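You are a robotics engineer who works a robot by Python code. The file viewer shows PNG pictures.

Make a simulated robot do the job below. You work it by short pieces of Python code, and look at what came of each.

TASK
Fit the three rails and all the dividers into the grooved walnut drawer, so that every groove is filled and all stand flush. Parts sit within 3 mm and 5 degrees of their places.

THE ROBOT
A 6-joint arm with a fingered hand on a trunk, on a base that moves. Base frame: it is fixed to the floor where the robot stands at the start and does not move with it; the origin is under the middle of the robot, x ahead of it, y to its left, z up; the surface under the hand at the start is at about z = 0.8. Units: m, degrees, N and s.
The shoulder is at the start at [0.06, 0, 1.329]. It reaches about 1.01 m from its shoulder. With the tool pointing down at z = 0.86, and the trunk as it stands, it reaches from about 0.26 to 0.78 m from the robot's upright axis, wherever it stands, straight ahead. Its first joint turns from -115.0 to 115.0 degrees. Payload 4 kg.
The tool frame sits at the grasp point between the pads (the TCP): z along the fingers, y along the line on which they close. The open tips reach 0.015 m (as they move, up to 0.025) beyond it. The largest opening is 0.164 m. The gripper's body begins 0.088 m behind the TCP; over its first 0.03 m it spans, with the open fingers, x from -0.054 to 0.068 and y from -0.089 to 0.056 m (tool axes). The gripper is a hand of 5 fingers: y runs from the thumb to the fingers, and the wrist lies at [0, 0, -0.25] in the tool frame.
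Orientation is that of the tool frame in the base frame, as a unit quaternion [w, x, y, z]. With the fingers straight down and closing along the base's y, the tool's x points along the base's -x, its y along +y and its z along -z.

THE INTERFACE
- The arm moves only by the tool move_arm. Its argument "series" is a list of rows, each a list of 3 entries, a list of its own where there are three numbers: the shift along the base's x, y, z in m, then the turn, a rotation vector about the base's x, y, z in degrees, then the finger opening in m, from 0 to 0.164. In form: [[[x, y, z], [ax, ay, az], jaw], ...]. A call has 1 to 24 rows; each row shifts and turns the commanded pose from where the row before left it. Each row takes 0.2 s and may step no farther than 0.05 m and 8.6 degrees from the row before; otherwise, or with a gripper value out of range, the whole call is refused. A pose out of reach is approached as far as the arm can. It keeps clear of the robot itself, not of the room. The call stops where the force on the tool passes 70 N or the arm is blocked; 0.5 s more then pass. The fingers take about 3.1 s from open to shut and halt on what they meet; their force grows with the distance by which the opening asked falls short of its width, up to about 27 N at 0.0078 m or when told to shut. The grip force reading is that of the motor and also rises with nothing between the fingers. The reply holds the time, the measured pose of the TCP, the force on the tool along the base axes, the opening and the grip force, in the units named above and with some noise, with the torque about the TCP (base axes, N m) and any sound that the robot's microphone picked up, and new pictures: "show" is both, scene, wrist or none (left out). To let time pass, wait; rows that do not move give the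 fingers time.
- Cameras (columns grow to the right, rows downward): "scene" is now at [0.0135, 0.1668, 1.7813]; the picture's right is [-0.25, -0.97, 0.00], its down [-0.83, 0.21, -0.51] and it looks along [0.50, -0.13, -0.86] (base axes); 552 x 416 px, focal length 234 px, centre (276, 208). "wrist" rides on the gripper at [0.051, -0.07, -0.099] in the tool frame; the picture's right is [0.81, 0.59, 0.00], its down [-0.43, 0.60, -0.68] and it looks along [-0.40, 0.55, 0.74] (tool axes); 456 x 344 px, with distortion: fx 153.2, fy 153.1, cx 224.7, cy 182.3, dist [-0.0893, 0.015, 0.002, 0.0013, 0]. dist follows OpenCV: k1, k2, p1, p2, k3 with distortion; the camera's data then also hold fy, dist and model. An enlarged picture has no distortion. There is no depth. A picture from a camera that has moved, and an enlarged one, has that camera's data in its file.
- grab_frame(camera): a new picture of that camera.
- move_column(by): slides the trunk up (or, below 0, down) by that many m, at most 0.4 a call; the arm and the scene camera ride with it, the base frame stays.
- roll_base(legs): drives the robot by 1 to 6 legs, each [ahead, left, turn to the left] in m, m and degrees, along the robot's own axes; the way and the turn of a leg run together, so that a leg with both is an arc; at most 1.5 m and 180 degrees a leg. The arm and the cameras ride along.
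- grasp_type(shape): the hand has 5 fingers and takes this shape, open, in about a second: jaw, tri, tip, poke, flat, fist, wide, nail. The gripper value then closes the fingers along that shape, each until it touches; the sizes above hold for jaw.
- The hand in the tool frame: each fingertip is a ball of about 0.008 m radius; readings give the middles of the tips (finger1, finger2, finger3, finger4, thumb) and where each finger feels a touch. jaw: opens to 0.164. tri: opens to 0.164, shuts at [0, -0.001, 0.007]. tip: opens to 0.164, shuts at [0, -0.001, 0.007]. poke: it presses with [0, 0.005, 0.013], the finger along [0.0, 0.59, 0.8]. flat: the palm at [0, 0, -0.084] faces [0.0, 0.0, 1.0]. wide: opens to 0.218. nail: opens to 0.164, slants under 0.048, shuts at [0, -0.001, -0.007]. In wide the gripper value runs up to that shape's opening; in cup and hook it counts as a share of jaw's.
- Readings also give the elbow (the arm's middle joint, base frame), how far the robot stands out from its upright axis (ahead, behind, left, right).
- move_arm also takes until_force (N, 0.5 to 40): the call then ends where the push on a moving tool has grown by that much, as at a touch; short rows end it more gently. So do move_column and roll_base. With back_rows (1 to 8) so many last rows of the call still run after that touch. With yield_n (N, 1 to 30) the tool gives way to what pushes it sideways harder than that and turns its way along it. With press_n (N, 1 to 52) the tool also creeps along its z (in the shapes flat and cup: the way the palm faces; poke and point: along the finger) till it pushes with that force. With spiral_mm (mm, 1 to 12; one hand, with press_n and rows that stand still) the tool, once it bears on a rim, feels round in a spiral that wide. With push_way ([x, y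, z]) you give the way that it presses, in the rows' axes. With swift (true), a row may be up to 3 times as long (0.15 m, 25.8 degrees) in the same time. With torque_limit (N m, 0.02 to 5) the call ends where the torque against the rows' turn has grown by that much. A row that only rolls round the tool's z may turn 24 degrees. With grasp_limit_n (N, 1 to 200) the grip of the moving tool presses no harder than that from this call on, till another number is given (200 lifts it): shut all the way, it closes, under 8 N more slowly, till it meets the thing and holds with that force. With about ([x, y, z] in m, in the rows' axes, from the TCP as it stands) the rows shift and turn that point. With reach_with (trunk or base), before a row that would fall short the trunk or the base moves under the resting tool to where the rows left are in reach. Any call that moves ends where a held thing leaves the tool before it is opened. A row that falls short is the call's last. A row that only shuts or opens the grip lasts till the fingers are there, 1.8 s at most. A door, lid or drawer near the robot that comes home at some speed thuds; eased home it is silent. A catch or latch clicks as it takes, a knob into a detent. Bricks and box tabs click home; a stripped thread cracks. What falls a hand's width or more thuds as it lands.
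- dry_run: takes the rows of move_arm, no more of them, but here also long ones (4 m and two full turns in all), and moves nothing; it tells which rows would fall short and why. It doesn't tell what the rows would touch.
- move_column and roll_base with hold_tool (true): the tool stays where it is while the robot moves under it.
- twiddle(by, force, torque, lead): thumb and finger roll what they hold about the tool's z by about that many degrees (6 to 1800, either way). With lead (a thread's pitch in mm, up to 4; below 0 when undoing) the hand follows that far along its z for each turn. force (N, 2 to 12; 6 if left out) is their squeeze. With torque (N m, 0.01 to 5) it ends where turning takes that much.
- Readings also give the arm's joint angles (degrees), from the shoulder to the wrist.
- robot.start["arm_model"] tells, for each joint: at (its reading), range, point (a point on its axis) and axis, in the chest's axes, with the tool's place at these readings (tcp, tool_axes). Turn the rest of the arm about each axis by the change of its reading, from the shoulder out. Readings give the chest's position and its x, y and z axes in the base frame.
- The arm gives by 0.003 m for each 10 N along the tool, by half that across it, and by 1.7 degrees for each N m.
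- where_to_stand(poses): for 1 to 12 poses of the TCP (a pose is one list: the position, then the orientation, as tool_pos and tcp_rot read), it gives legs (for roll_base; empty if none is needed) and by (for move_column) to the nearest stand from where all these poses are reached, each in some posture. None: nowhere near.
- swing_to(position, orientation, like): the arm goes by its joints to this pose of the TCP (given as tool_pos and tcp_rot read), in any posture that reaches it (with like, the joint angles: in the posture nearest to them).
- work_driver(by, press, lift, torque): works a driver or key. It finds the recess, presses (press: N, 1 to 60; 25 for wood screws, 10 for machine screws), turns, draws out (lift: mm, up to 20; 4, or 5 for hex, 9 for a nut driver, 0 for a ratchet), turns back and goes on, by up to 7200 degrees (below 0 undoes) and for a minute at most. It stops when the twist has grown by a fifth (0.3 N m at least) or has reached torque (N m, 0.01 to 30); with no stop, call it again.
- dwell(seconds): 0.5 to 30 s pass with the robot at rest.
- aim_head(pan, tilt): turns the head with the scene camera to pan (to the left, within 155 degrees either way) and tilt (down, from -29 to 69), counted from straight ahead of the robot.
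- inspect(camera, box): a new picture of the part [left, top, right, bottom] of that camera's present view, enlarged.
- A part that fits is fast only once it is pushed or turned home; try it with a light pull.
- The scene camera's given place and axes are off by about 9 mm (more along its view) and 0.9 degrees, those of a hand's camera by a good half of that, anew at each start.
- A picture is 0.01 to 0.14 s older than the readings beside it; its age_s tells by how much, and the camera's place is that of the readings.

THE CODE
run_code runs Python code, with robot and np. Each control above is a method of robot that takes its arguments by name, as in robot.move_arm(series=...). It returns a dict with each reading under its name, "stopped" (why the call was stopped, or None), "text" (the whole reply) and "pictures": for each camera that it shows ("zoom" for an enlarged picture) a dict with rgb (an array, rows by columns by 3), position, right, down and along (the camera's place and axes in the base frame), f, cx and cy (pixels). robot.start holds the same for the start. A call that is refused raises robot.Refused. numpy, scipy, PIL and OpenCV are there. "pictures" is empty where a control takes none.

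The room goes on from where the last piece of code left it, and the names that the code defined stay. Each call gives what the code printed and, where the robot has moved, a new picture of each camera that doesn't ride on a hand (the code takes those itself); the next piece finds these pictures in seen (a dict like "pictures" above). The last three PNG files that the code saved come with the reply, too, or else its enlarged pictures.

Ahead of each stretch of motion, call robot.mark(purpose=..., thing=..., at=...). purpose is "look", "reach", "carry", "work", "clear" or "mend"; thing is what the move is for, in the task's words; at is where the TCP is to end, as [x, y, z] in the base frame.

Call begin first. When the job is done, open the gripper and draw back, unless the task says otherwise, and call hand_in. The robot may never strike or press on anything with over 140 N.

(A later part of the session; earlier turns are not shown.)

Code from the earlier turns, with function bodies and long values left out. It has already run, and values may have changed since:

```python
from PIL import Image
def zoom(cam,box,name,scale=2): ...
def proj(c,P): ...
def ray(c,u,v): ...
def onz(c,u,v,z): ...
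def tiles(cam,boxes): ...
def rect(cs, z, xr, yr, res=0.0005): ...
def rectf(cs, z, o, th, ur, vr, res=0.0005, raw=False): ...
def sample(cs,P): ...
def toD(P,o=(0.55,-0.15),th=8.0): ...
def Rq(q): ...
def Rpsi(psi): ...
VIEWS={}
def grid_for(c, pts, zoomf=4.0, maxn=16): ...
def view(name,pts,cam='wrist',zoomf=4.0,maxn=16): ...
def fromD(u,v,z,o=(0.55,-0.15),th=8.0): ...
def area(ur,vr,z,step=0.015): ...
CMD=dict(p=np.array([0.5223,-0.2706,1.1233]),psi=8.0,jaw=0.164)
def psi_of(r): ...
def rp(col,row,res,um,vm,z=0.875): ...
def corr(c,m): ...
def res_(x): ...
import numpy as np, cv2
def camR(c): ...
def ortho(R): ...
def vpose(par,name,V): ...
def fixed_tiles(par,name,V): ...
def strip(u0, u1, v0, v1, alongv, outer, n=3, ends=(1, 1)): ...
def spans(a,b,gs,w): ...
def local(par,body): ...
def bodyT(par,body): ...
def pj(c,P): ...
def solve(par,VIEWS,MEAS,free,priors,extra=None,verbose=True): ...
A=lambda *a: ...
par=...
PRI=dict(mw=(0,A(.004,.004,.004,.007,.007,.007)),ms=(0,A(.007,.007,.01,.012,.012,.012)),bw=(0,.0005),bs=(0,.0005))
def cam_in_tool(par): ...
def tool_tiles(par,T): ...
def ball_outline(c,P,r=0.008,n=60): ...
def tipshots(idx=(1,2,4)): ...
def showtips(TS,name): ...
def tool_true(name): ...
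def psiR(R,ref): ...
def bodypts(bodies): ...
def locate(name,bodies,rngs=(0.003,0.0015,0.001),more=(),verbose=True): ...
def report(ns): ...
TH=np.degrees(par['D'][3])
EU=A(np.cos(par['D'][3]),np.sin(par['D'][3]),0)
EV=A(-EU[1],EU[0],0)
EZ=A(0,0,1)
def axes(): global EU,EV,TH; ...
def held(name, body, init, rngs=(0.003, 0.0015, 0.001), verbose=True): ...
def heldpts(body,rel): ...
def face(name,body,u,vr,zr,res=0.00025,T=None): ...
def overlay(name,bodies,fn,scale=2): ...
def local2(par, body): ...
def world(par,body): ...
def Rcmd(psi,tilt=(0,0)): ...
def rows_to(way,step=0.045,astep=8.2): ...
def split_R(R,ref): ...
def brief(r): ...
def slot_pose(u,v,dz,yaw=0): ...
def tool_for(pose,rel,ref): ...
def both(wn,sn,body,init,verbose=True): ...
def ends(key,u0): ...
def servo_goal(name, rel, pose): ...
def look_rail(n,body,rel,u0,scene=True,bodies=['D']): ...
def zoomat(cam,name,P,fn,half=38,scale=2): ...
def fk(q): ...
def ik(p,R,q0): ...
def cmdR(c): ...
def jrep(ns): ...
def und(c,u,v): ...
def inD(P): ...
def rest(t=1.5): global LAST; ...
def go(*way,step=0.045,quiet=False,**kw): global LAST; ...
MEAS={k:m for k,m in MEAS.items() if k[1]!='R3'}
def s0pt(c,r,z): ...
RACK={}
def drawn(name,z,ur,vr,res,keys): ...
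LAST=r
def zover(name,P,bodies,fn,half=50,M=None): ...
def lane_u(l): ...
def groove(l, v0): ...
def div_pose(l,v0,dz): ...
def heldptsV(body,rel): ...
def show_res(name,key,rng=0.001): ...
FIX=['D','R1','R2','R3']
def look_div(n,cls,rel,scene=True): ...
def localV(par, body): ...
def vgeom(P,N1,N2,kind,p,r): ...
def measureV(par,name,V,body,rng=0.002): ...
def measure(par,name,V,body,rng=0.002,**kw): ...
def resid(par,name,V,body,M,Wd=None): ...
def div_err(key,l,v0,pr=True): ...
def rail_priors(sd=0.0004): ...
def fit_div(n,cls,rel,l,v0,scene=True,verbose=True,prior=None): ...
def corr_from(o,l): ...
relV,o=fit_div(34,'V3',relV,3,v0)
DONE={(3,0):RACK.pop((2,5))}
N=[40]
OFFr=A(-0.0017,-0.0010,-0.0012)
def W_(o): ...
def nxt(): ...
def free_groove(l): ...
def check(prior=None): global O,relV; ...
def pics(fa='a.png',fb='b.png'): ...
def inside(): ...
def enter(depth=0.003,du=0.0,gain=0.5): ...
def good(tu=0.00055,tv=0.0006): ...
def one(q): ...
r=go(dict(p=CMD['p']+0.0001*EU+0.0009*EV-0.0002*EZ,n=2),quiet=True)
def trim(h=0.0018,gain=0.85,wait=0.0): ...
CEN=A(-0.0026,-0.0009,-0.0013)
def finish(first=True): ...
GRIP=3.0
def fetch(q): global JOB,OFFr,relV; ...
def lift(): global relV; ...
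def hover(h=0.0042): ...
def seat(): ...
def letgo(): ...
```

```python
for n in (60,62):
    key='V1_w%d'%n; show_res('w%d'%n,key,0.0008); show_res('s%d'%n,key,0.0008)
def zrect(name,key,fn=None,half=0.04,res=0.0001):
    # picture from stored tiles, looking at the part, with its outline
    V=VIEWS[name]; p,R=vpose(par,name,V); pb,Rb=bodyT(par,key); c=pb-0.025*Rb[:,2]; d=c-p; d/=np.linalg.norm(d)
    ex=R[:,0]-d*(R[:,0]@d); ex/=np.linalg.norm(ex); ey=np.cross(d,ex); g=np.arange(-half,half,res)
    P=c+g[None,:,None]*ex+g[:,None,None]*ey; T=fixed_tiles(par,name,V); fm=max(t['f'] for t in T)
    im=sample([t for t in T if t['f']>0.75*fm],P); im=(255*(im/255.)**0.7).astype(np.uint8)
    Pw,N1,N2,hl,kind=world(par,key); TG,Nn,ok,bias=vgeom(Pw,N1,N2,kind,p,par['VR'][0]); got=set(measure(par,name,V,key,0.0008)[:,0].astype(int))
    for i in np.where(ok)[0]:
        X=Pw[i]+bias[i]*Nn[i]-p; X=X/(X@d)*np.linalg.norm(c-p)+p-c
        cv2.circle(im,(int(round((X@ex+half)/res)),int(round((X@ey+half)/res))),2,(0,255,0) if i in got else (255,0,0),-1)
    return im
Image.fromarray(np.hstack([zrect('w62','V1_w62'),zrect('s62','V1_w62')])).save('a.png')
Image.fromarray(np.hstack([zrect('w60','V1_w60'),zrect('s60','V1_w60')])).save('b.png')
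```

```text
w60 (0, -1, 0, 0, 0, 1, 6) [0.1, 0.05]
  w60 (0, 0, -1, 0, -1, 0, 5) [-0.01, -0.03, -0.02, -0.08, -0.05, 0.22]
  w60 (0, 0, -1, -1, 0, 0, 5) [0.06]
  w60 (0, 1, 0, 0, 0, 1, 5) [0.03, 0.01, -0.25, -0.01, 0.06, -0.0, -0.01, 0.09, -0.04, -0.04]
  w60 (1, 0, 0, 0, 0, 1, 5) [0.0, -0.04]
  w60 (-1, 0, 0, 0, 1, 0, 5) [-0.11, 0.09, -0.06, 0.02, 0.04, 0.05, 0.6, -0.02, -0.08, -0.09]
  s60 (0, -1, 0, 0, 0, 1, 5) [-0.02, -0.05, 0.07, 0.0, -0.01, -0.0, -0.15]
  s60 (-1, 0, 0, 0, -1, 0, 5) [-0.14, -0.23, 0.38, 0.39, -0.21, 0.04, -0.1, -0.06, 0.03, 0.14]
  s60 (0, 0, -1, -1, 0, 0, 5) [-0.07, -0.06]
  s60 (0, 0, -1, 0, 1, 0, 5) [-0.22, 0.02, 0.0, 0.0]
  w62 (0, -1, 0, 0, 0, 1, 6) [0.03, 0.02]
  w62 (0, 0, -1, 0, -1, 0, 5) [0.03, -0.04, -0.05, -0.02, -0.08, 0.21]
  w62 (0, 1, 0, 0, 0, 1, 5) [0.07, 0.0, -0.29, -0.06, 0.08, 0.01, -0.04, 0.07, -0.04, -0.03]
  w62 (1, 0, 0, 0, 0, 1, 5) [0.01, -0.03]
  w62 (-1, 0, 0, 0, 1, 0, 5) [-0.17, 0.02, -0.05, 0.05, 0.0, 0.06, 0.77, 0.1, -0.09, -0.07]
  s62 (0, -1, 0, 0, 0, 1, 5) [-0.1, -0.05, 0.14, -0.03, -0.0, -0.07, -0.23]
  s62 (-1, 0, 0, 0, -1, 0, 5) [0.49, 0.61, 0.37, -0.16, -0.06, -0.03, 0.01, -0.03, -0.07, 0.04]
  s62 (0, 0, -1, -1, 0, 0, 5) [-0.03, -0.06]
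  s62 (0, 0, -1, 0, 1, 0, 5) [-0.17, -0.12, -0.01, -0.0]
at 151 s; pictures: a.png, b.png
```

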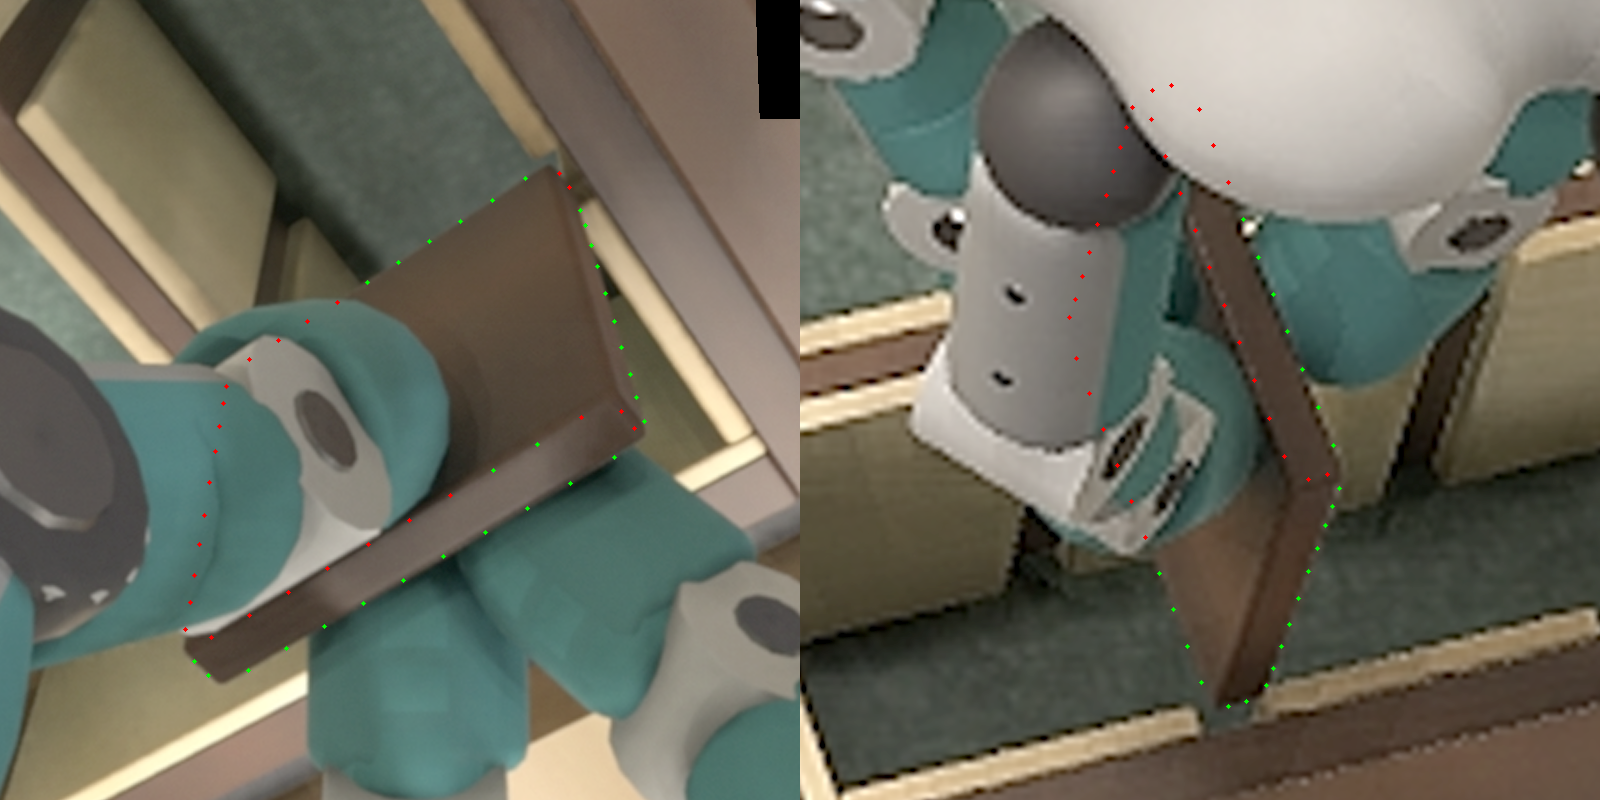

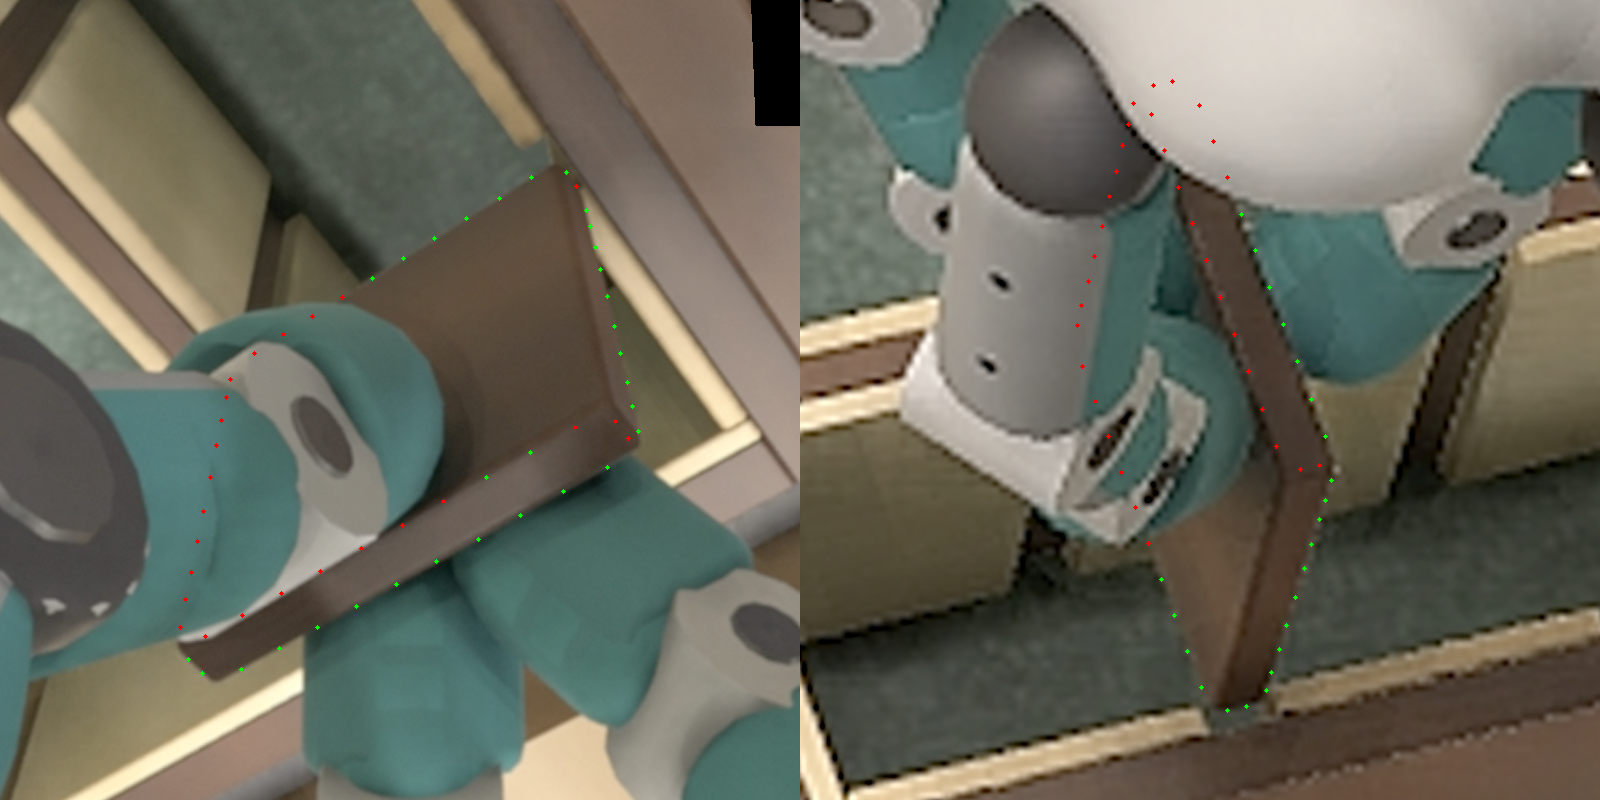

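```python
enter(du=-0.0003); pics()
if inside(): seat()
```

```text
w63 n32 0.17; s63 n20 0.20; sd [0.07 0.07 0.11] | in tool [-0.03 -1.4   0.36] up [ 3.54 -0.69] yaw -1.91 | true-cmd uv [-2.93 -0.36 -1.59] dpsi -0.07
   rails {'R3': [0.41, 0.45, -0.02], 'R1': [-0.17, 0.46, 0.02], 'R2': [-0.54, -0.21, 0.07]}
V1_w63 {'bn': [-0.64, 0.1, -4.52], 'bf': [-0.67, 0.31, -3.0], 'tn': [-2.31, -0.01, 45.45], 'tf': [-2.34, 0.2, 46.97]}
t 153.9 stop None pos [0.4319, -0.0783, 0.8795] err [-4.5 -2.4 -1.4] psi 11.14 tilt [-0.94  1.41] F [0.3, 0.1, 0.6] M [-0.01, -0.03, 0.0] gap 0.0027 grip 3.3 idle [ 102.   -2. -102.   -2.] 
let go at 13.5 mm
placed 4
at 155 s; pictures: scene, a.png, c.png
```

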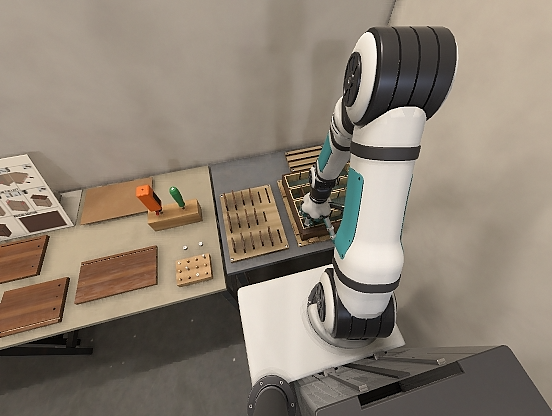

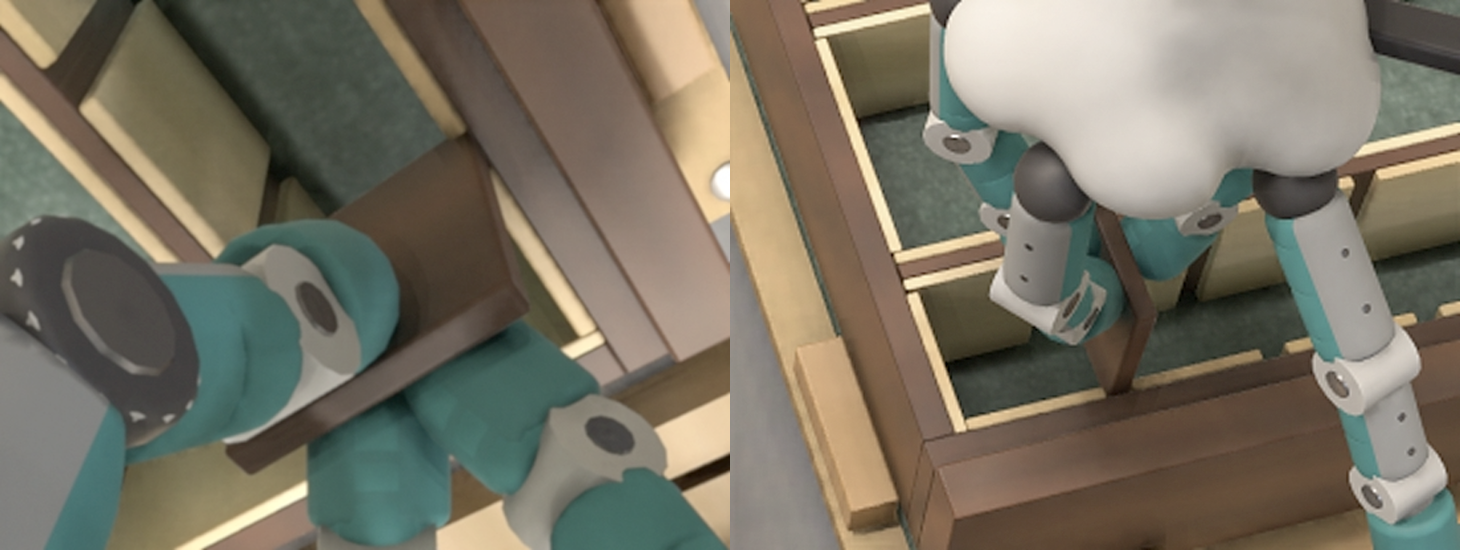

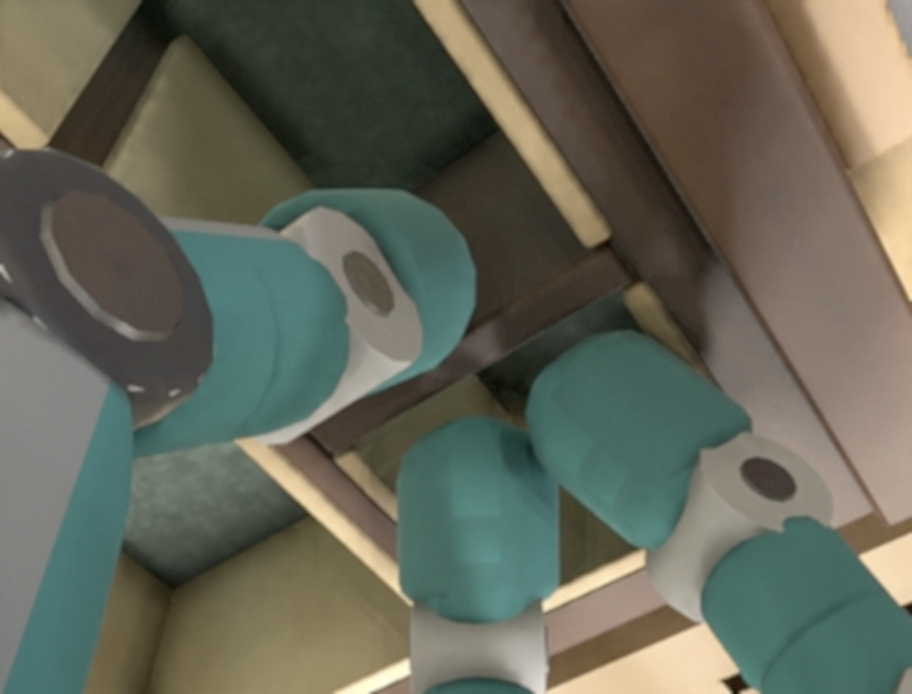

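```python
GRIP=2.0; CEN=A(-0.0025,-0.0006,-0.0014)
def aim(w):
    m,dy=corr_from(O,JOB['l']); n='w%d'%N[0]; off=inD(tool_true(n)[0])-inD(VIEWS[n]['cmd']['p'])
    d=-m+w*(off-CEN); return d[0]*EU+d[1]*EV,dy,off
def trim(h=0.0016):
    d,dy,off=aim(0.8); low=min(O['bn'][2],O['bf'][2]); dz=min(0,h-low+0.5*(off[2]-CEN[2]))
    r=go(dict(p=CMD['p']+d+0.3*dz*EZ,psi=CMD['psi']-(dy if abs(dy)>0.3 else 0),n=1),dict(p=CMD['p']+d+dz*EZ,n=3),until_force=3,quiet=True); assert not r['stopped']
    return check()
def enter(depth=0.003,du=0.0):
    d,dy,off=aim(0.6); high=max(O['bn'][2],O['bf'][2]); p0=CMD['p']+d+du*EU
    r=go(dict(p=p0-0.0005*EZ,n=1),dict(p=p0-(high+depth+0.0003)*EZ,step=0.0015),until_force=3,quiet=True)
    if r['stopped']: print(r['stopped'])
    return check()
def finish():
    if not good(0.0004,0.0004): trim()
    if not good(0.0007,0.00065): trim()
    if not good(0.0007,0.00065): pics(); print('NOT LINED UP'); return False
    enter(); pics()
    if not inside(): print('NOT IN'); return False
    return seat()
one((2,4))
```

```text
{'q': (2, 4), 'k': 'V4r24', 'l': 4, 'gi': 0, 'v0': np.float64(0.07986332507489521), 'cls': 'V4'}
rack: true-cmd [-3.96  1.71 -1.72] d [-0.1 -1.3  0.7 -2.5  0.9 -0.7] n 156 to go [  1.3  -2.7 -24.2]
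t 160.6 stop None pos [0.4002, 0.0885, 0.8589] err [-4.2 -1.1 -1.2] psi 8.60 tilt [ 0.12 -0.11] F [-0.3, 0.3, 0.6] M [0.04, -0.02, -0.04] gap 0.0 grip 2.2 idle [ 111.   -9. -111.   -9.] 
Traceback (most recent call last):
  File "code68", line 22, in <module>
    one((2,4))
    ~~~^^^^^^^
  File "code62", line 18, in one
    fetch(q); hover(); return finish()
    ~~~~~^^^
  File "code65", line 21, in fetch
    lift()
    ~~~~^^
  File "code65", line 25, in lift
    r=go(dict(jaw=0.0,now=True),grasp_limit_n=GRIP); assert 0.002<r['finger_gap']<0.008
                                                            ^^^^^^^^^^^^^^^^^^^^^^^^^^^
AssertionError
at 161 s; pictures: scene, 926_zoom.png, 927_zoom.png, 928_zoom.png
```

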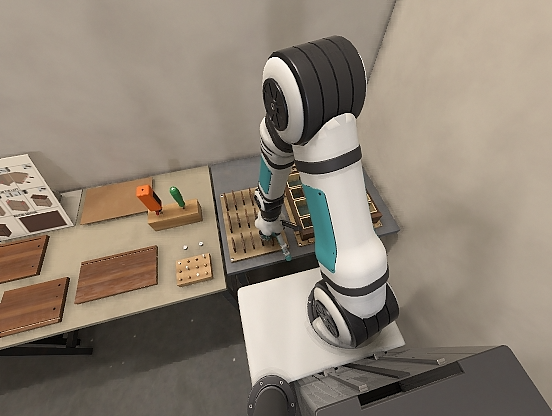

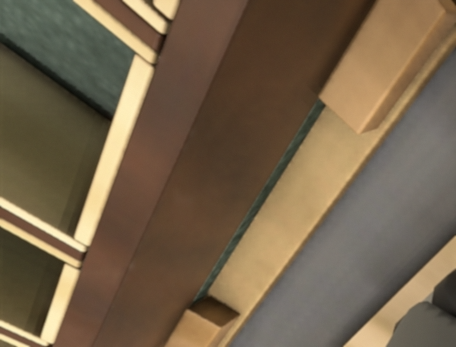

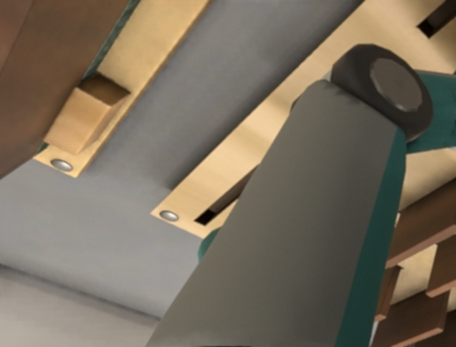

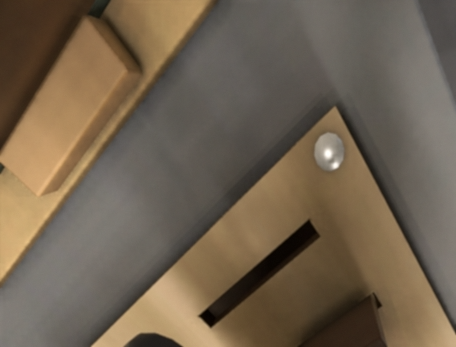

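```python
print(LAST['text'])
n='w%d'%nxt(); k=JOB['k']; near=[kk for kk in RACK.values() if np.linalg.norm(par[kk][:3]-par[k][:3])<0.13 and kk!=k]
view(n,bodypts(near+[k]),zoomf=3.0,maxn=4); VIEWS[n]['cmd']=dict(CMD); p,R=locate(n,near+FIX)
print((inD(par[k][:3])-inD(p))*1e3)
zover(n,par[k][:3],[k],'a.png',50);
```

```text
time: 160.6
tool_pos: [0.4002, 0.0885, 0.8589]
tcp_rot: [0.001, -0.075, 0.997, 0.001]
force: [-0.3, 0.3, 0.6]
mean force: [-0.13, -0.02, 0.65]
moment: [0.04, -0.02, -0.04]
finger_gap: 0.0
grip_force: 2.2
shape: tri
fingertips: [[0.1109, -0.0366, -0.0091], [0.0061, 0.0086, 0.0077], [-0.0057, 0.0086, 0.0074], [-0.1113, -0.0357, -0.0091], [0.0001, -0.0109, 0.0077]]
touch: [-, -, [-0.0033, 0.0051, 0.0082], -, [0.0003, -0.0046, 0.0071]]
joint angles: [-13.9, 30.1, 0.0, 137.0, 0.3, 12.7, -76.9]
elbow: [0.2791, 0.038, 1.4937]
joints allow a turn about the tool's z of: [250.0, -90.0]
trunk travel left (down, up): [-0.737, 0.253]
robot x, y, heading: [0.0236, -0.0437, 7.8]
stands out: [0.515, 0.335, 0.308, 0.308]
chest position: [0.0257, -0.0463, 1.2085]
chest axes: [[0.9902, 0.1398, -0.0011], [-0.1398, 0.9902, -0.0012], [0.001, 0.0013, 1.0]]
head pan, tilt: [-14.3, 59.2]
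w66/V4r12 n23 0.38; w66/V3r13 n21 0.31; w66/V4r21 n18 0.11; w66/V3r22 n22 0.33; w66/V1r23 n10 0.07;
w66 tool [0.4009 0.0891 0.8589] -cmd [-3.48 -0.56 -1.22] -read [ 0.67  0.58 -0.04] dpsi 0.22 tilt [0.07 0.04] sd [0.16 0.15 0.21 1.19 0.77 0.62]
[ 0.0742875  -0.70536105 -1.10283505]
at 161 s; pictures: a.png
```

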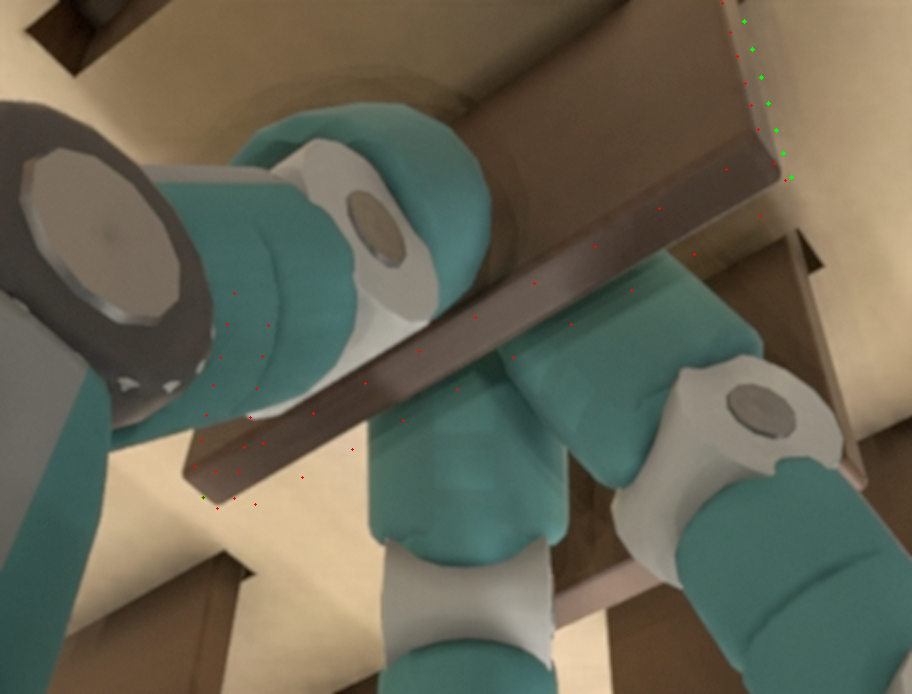

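```python
def lift(close=True):
    global relV
    l=JOB['l']
    if close:
        r=go(dict(jaw=0.0,now=True),grasp_limit_n=GRIP); assert r['finger_gap']<0.009 and r['grip_force']>1.2 and r.get('touch')
    robot.mark(purpose='carry',thing='divider',at=list(map(float,div_pose(l,JOB['v0'],0.008)[0])))
    r=go(dict(p=CMD['p']+0.016*EZ,step=0.008),dict(p=CMD['p']+0.072*EZ,step=0.028),quiet=True); assert not r['stopped']
    print('touch',[t is not None for t in r.get('touch') or []],'gap',r['finger_gap'],'idle z',r['fingertips'][0][2],r['fingertips'][3][2])
    relV=(A(0,-0.0018,-0.0002),Rpsi(0).as_matrix().T); n='w%d'%nxt()
    view(n,heldptsV(JOB['cls'],relV),zoomf=4.5); par['d_'+n]=np.zeros(6); VIEWS[n]['cmd']=dict(CMD)
    pt,Rt=tool_true(n); key=JOB['cls']+'_'+n; p=pt+Rt@relV[0]; R=Rt@relV[1]; yaw=np.arctan2(R[1,0],R[0,0])
    par[key]=A(*p,yaw,0,0); PRI[key]=(par[key].copy(),A(.002,.001,.0008,.02,.03,.02))
    for rng in (0.003,0.0018,0.001):
        M=measure(par,n,VIEWS[n],key,rng); solve(par,VIEWS,{(n,key):M},[key],PRI,verbose=False)
    p,R=bodyT(par,key); relV=(Rt.T@(p-pt),Rt.T@R)
    print('held n',len(M),'rms %.2f'%(1e3*np.sqrt(np.mean(resid(par,n,VIEWS[n],key,M)[0]**2))),np.round(relV[0]*1e3,2),'up',np.round(np.degrees(relV[1][:2,2]),2),'yaw %.2f'%np.degrees(relV[1][1,0]))
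    del RACK[JOB['q']]; assert len(M)>12
lift(False); hover(); finish()
```

```text
touch [False, False, False, False, True] gap 0.0017 idle z -0.0026 -0.0047
held n 34 rms 0.23 [ 0.2  -2.5   0.02] up [-0.73 -1.22] yaw 0.04
w68 n35 0.13; s68 n26 0.10; sd [0.09 0.06 0.09] | in tool [ 0.09 -2.3   0.1 ] up [-0.81 -0.81] yaw -0.27 | true-cmd uv [-2.59 -0.86 -3.02] dpsi 0.01
   rails {'R3': [0.38, 0.44, 0.06], 'R1': [-0.24, 0.48, -0.05], 'R2': [-0.56, -0.26, 0.05]}
V4_w68 {'bn': [0.07, 0.13, 2.83], 'bf': [0.07, -0.27, 2.15], 'tn': [0.58, -0.73, 52.82], 'tf': [0.58, -1.13, 52.14]}
w69 n33 0.16; s69 n24 0.15; sd [0.09 0.06 0.09] | in tool [ 0.08 -2.3   0.09] up [-0.79 -0.81] yaw -0.32 | true-cmd uv [-3.02 -0.8  -1.85] dpsi 0.02
   rails {'R3': [0.37, 0.43, 0.09], 'R1': [-0.26, 0.47, -0.03], 'R2': [-0.59, -0.25, 0.07]}
V4_w69 {'bn': [-0.45, 0.11, -2.13], 'bf': [-0.45, -0.32, -2.8], 'tn': [0.05, -0.75, 47.86], 'tf': [0.05, -1.18, 47.19]}
t 169.7 stop None pos [0.6431, -0.0742, 0.8763] err [-3.8 -1.7 -1.7] psi 8.60 tilt [ 0.12 -0.11] F [-0.6, -0.2, -0.1] M [0.02, 0.03, 0.04] gap 0.0017 grip 2.2 idle [ 104.   -3. -104.   -5.] 
let go at 10.4 mm
placed 5
at 171 s; pictures: scene, a.png, c.png
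```

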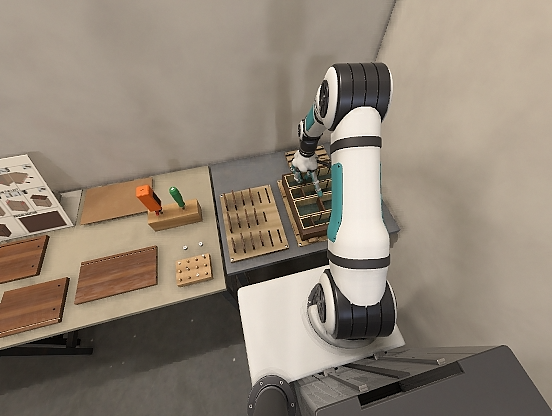

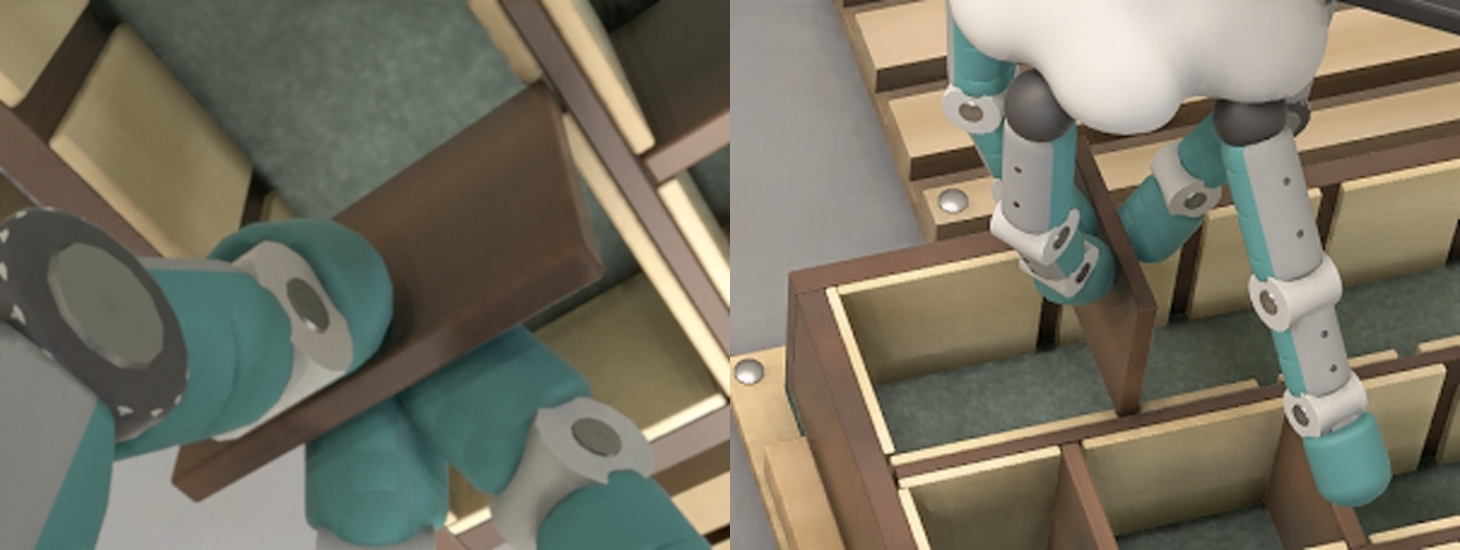

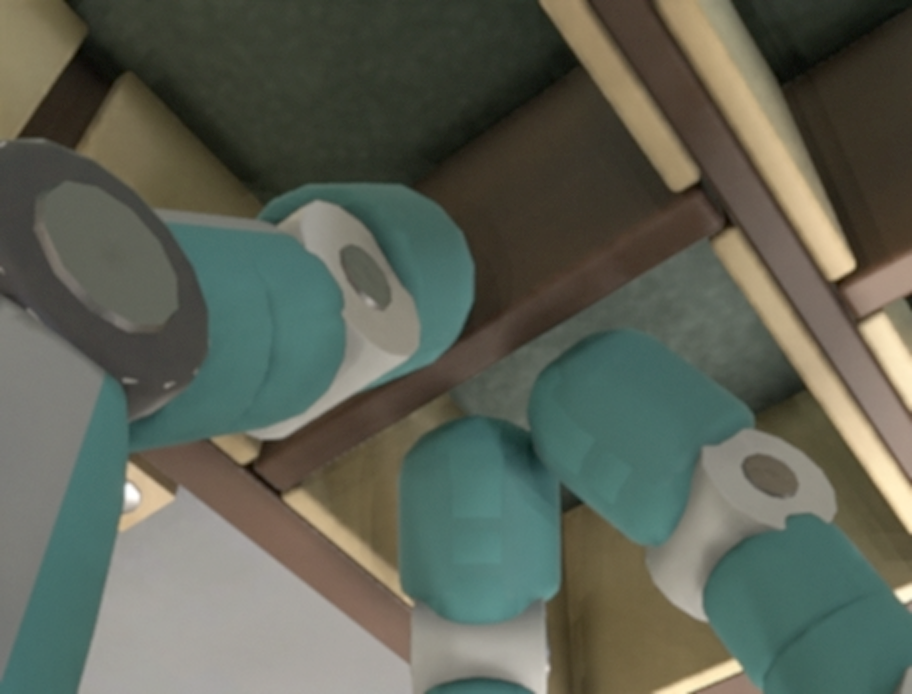

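```python
OFFr=A(-0.003,-0.0006,-0.0018)
one((0,3))
```

```text
{'q': (0, 3), 'k': 'V4r03', 'l': 4, 'gi': 1, 'v0': np.float64(0.03595135878986229), 'cls': 'V4'}
rack: true-cmd [-2.68 -1.27 -1.64] d [-1.  -0.4  0.7 -2.5 -0.4 -0.4] n 95 to go [ -0.3   0.7 -24.2]
t 176.9 stop None pos [0.5933, 0.154, 0.8575] err [-2.8 -1.9 -2.5] psi 8.60 tilt [ 0.12 -0.11] F [-0.2, -0.2, -0.7] M [0.0, -0.03, -0.01] gap 0.0037 grip 1.7 idle [ 110.   -8. -109.   -8.] 
touch [False, True, True, False, True] gap 0.0037 idle z -0.0072 -0.0038
held n 35 rms 0.19 [ 0.41 -1.79 -0.13] up [ 0.18 -1.14] yaw -0.72
w73 n33 0.15; s73 n24 0.14; sd [0.12 0.07 0.09] | in tool [ 0.38 -1.88 -0.32] up [ 0.56 -0.99] yaw -1.33 | true-cmd uv [-2.95 -0.11 -2.14] dpsi -0.16
   rails {'R3': [0.43, 0.41, 0.09], 'R1': [-0.19, 0.4, -0.02], 'R2': [-0.61, -0.25, 0.04]}
V4_w73 {'bn': [-0.01, 0.89, 3.29], 'bf': [-0.02, -0.01, 3.99], 'tn': [-0.55, -0.15, 53.28], 'tf': [-0.56, -1.05, 53.98]}
w74 n32 0.10; s74 n22 0.16; sd [0.12 0.07 0.1 ] | in tool [ 0.36 -1.88 -0.29] up [ 0.48 -1.02] yaw -1.29 | true-cmd uv [-3.41 -0.89 -2.78] dpsi -0.08
   rails {'R3': [0.45, 0.43, 0.08], 'R1': [-0.17, 0.39, 0.01], 'R2': [-0.62, -0.26, 0.04]}
V4_w74 {'bn': [-0.94, -0.41, 0.66], 'bf': [-0.94, -0.29, 1.17], 'tn': [-1.31, -1.49, 50.65], 'tf': [-1.31, -1.36, 51.15]}
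w75 n32 0.12; s75 n24 0.15; sd [0.12 0.07 0.09] | in tool [ 0.37 -1.89 -0.32] up [ 0.54 -1.02] yaw -1.31 | true-cmd uv [-3.5  -1.02 -2.62] dpsi -0.09
   rails {'R3': [0.46, 0.44, 0.09], 'R1': [-0.17, 0.4, -0.0], 'R2': [-0.6, -0.25, 0.06]}
V4_w75 {'bn': [-0.78, -0.43, 0.81], 'bf': [-0.78, -0.33, 1.38], 'tn': [-1.2, -1.5, 50.79], 'tf': [-1.21, -1.4, 51.37]}
NOT LINED UP
at 183 s; pictures: scene, a.png
```

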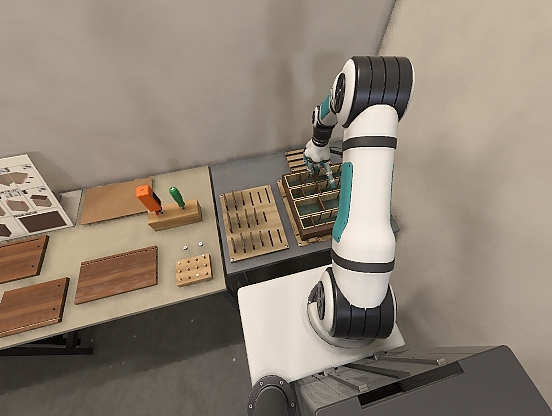

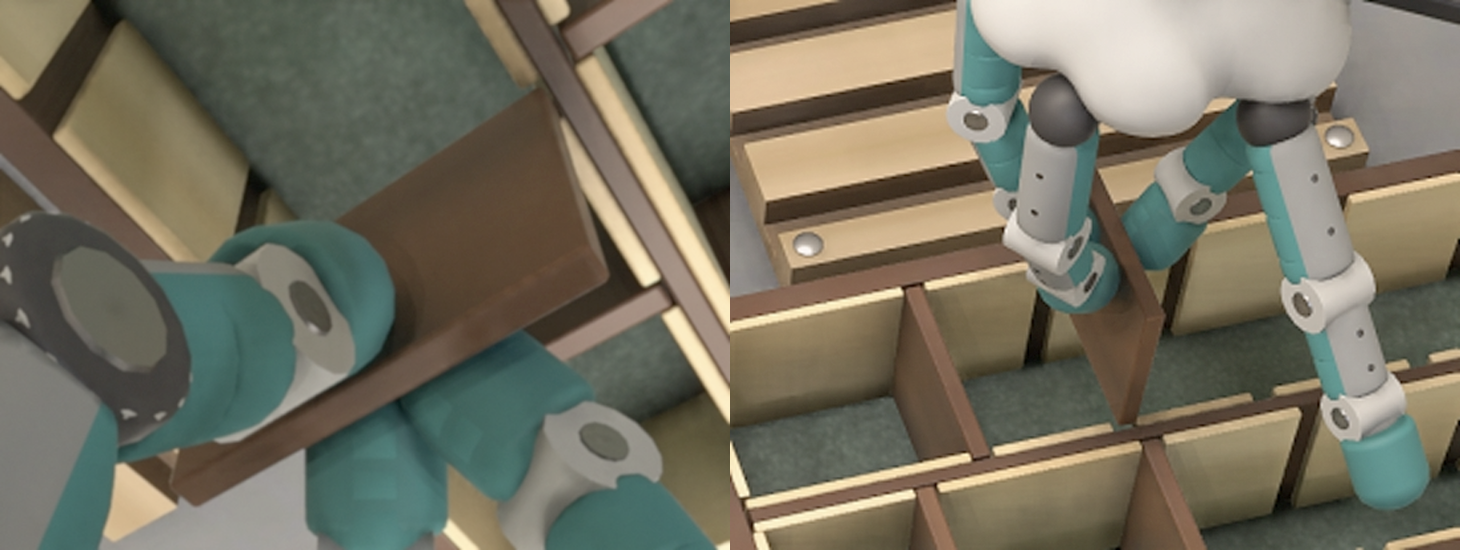

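```python
CENS={1:A(-0.0025,-0.0005,-0.0015),2:A(-0.0024,-0.0007,-0.0011),3:A(-0.0026,-0.0008,-0.0014),4:A(-0.0032,-0.0008,-0.0023)}
def aim(w):
    m,dy=corr_from(O,JOB['l']); n='w%d'%N[0]; off=inD(tool_true(n)[0])-inD(VIEWS[n]['cmd']['p'])
    d=-m+A(0.6*w,w,0)*(off-CEN); return d[0]*EU+d[1]*EV,dy,off
def one(q):
    global CEN
    fetch(q); CEN=CENS[JOB['l']]; hover(); return finish()
CEN=CENS[4]
d,dy,off=aim(0.6); p0=CMD['p']+d
r=go(dict(p=p0,n=1),dict(p=p0-0.0047*EZ,step=0.0012),until_force=3,quiet=True)
check(); pics()
if inside(): seat()
```

```text
w76 n35 0.13; s76 n20 0.19; sd [0.11 0.07 0.1 ] | in tool [ 0.4  -1.88 -0.33] up [ 0.65 -1.02] yaw -1.38 | true-cmd uv [-3.33 -0.52 -2.77] dpsi -0.10
   rails {'R3': [0.55, 0.41, 0.09], 'R1': [-0.12, 0.38, -0.03], 'R2': [-0.6, -0.26, 0.02]}
V4_w76 {'bn': [0.12, 0.38, -4.09], 'bf': [0.12, 0.38, -3.39], 'tn': [-0.4, -0.69, 45.89], 'tf': [-0.41, -0.69, 46.6]}
t 186.7 stop None pos [0.6498, -0.1188, 0.8738] err [-4.  -2.3 -2. ] psi 9.98 tilt [0.08 0.35] F [-0.2, -0.9, -1.0] M [0.02, 0.03, 0.0] gap 0.0031 grip 2.2 idle [ 108.   -7. -106.   -5.] 
let go at 7.2 mm
placed 6
at 188 s; pictures: scene, a.png, c.png
```

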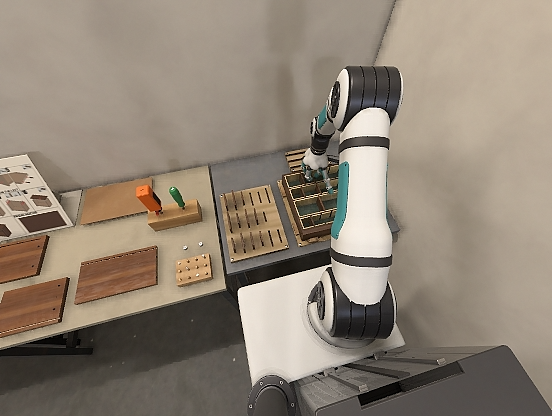

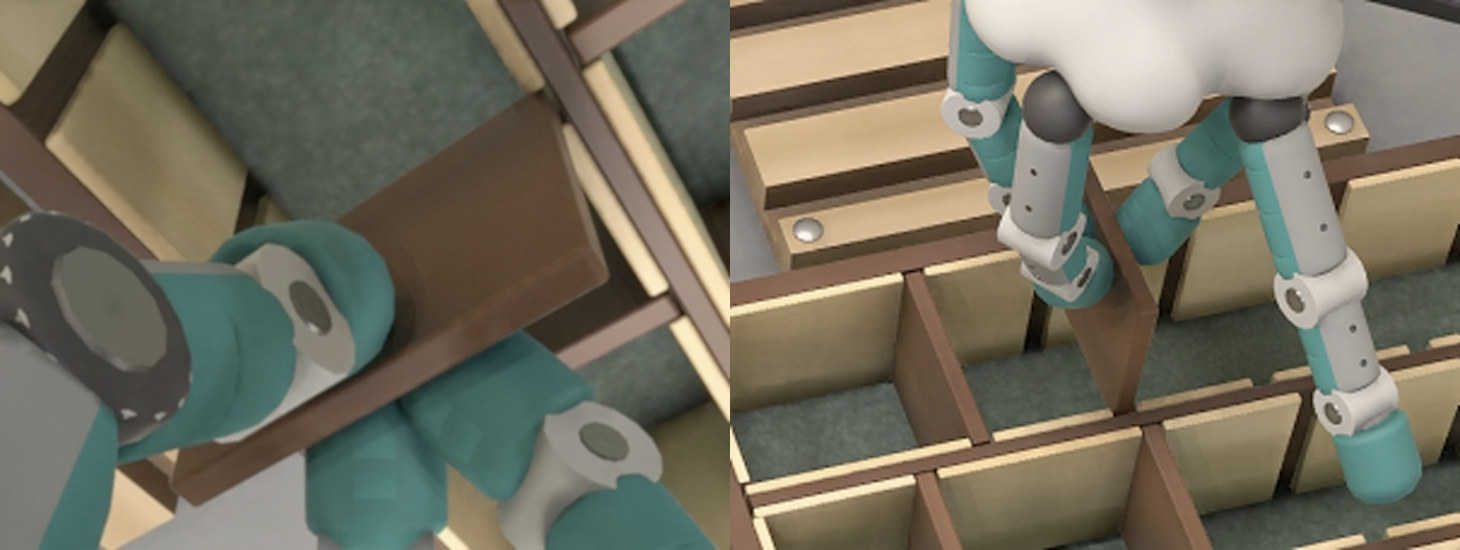

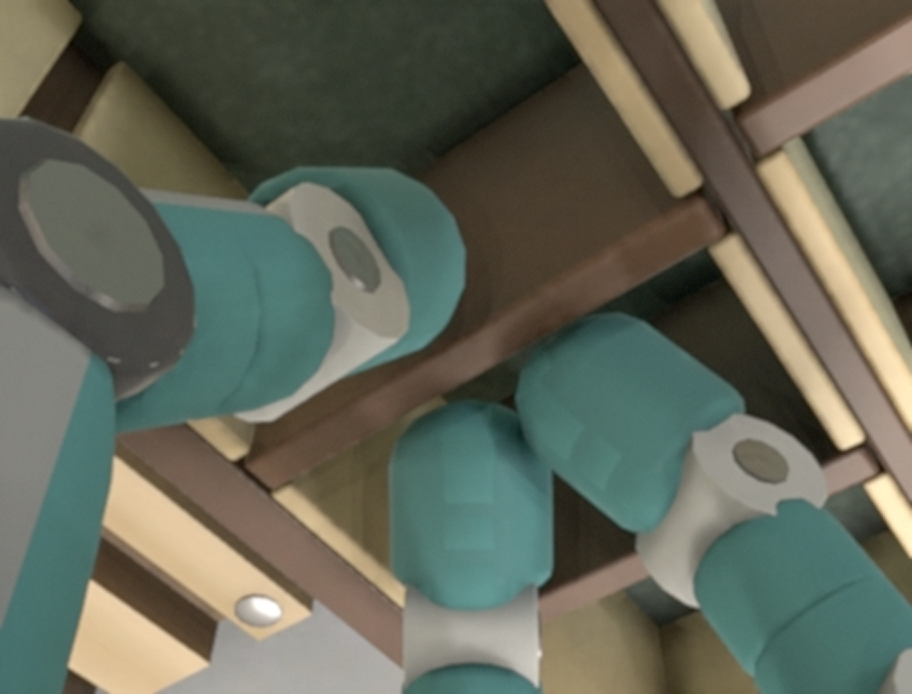

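```python
one((1,3))
```

```text
{'q': (1, 3), 'k': 'V3r13', 'l': 3, 'gi': 2, 'v0': np.float64(-0.019939640739072135), 'cls': 'V3'}
rack: true-cmd [-3.39 -0.71 -3.36] d [-1.6  0.4 -0.4 -2.2 -1.7 -0.1] n 180 to go [  0.5  -0.1 -22.4]
t 194.4 stop None pos [0.4941, 0.1403, 0.8606] err [-3.5 -0.8 -1.1] psi 8.38 tilt [-0.1  -0.24] F [-0.7, -0.7, -0.3] M [0.03, 0.03, -0.01] gap 0.0041 grip 1.9 idle [ 108.   -5. -106.   -5.] 
touch [False, False, False, False, True] gap 0.0041 idle z -0.0047 -0.0051
held n 29 rms 0.08 [ 0.12 -2.82  0.94] up [-1.71 -0.23] yaw -0.26
w80 n32 0.17; s80 n24 0.21; sd [0.08 0.06 0.08] | in tool [-0.04 -2.63  1.06] up [-1.71  0.15] yaw -0.36 | true-cmd uv [-2.68 -0.88 -2.92] dpsi 0.11
   rails {'R3': [0.45, 0.45, -0.03], 'R1': [-0.17, 0.4, -0.12], 'R2': [-0.53, -0.24, -0.06]}
V3_w80 {'bn': [0.29, -0.19, 3.03], 'bf': [0.27, -0.18, 2.09], 'tn': [1.13, -0.05, 53.02], 'tf': [1.12, -0.05, 52.08]}
w81 n31 0.28; s81 n22 0.19; sd [0.08 0.06 0.08] | in tool [-0.04 -2.67  1.02] up [-1.37  0.24] yaw -0.34 | true-cmd uv [-3.71 -0.54 -2.12] dpsi 0.10
   rails {'R3': [0.43, 0.48, -0.04], 'R1': [-0.17, 0.44, -0.1], 'R2': [-0.55, -0.22, -0.02]}
V3_w81 {'bn': [-0.8, 0.12, -2.6], 'bf': [-0.8, 0.16, -3.26], 'tn': [-0.2, 0.34, 47.4], 'tf': [-0.21, 0.38, 46.73]}
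t 202.3 stop None pos [0.5915, -0.1817, 0.8768] err [-3.5 -1.4 -0.1] psi 8.03 tilt [ 0.05 -0.69] F [-0.9, 0.2, 0.5] M [0.03, 0.01, 0.03] gap 0.0045 grip 2.1 idle [ 105.   -5. -106.   -5.] 
let go at 9.0 mm
placed 7
at 204 s; pictures: scene, a.png, c.png
```

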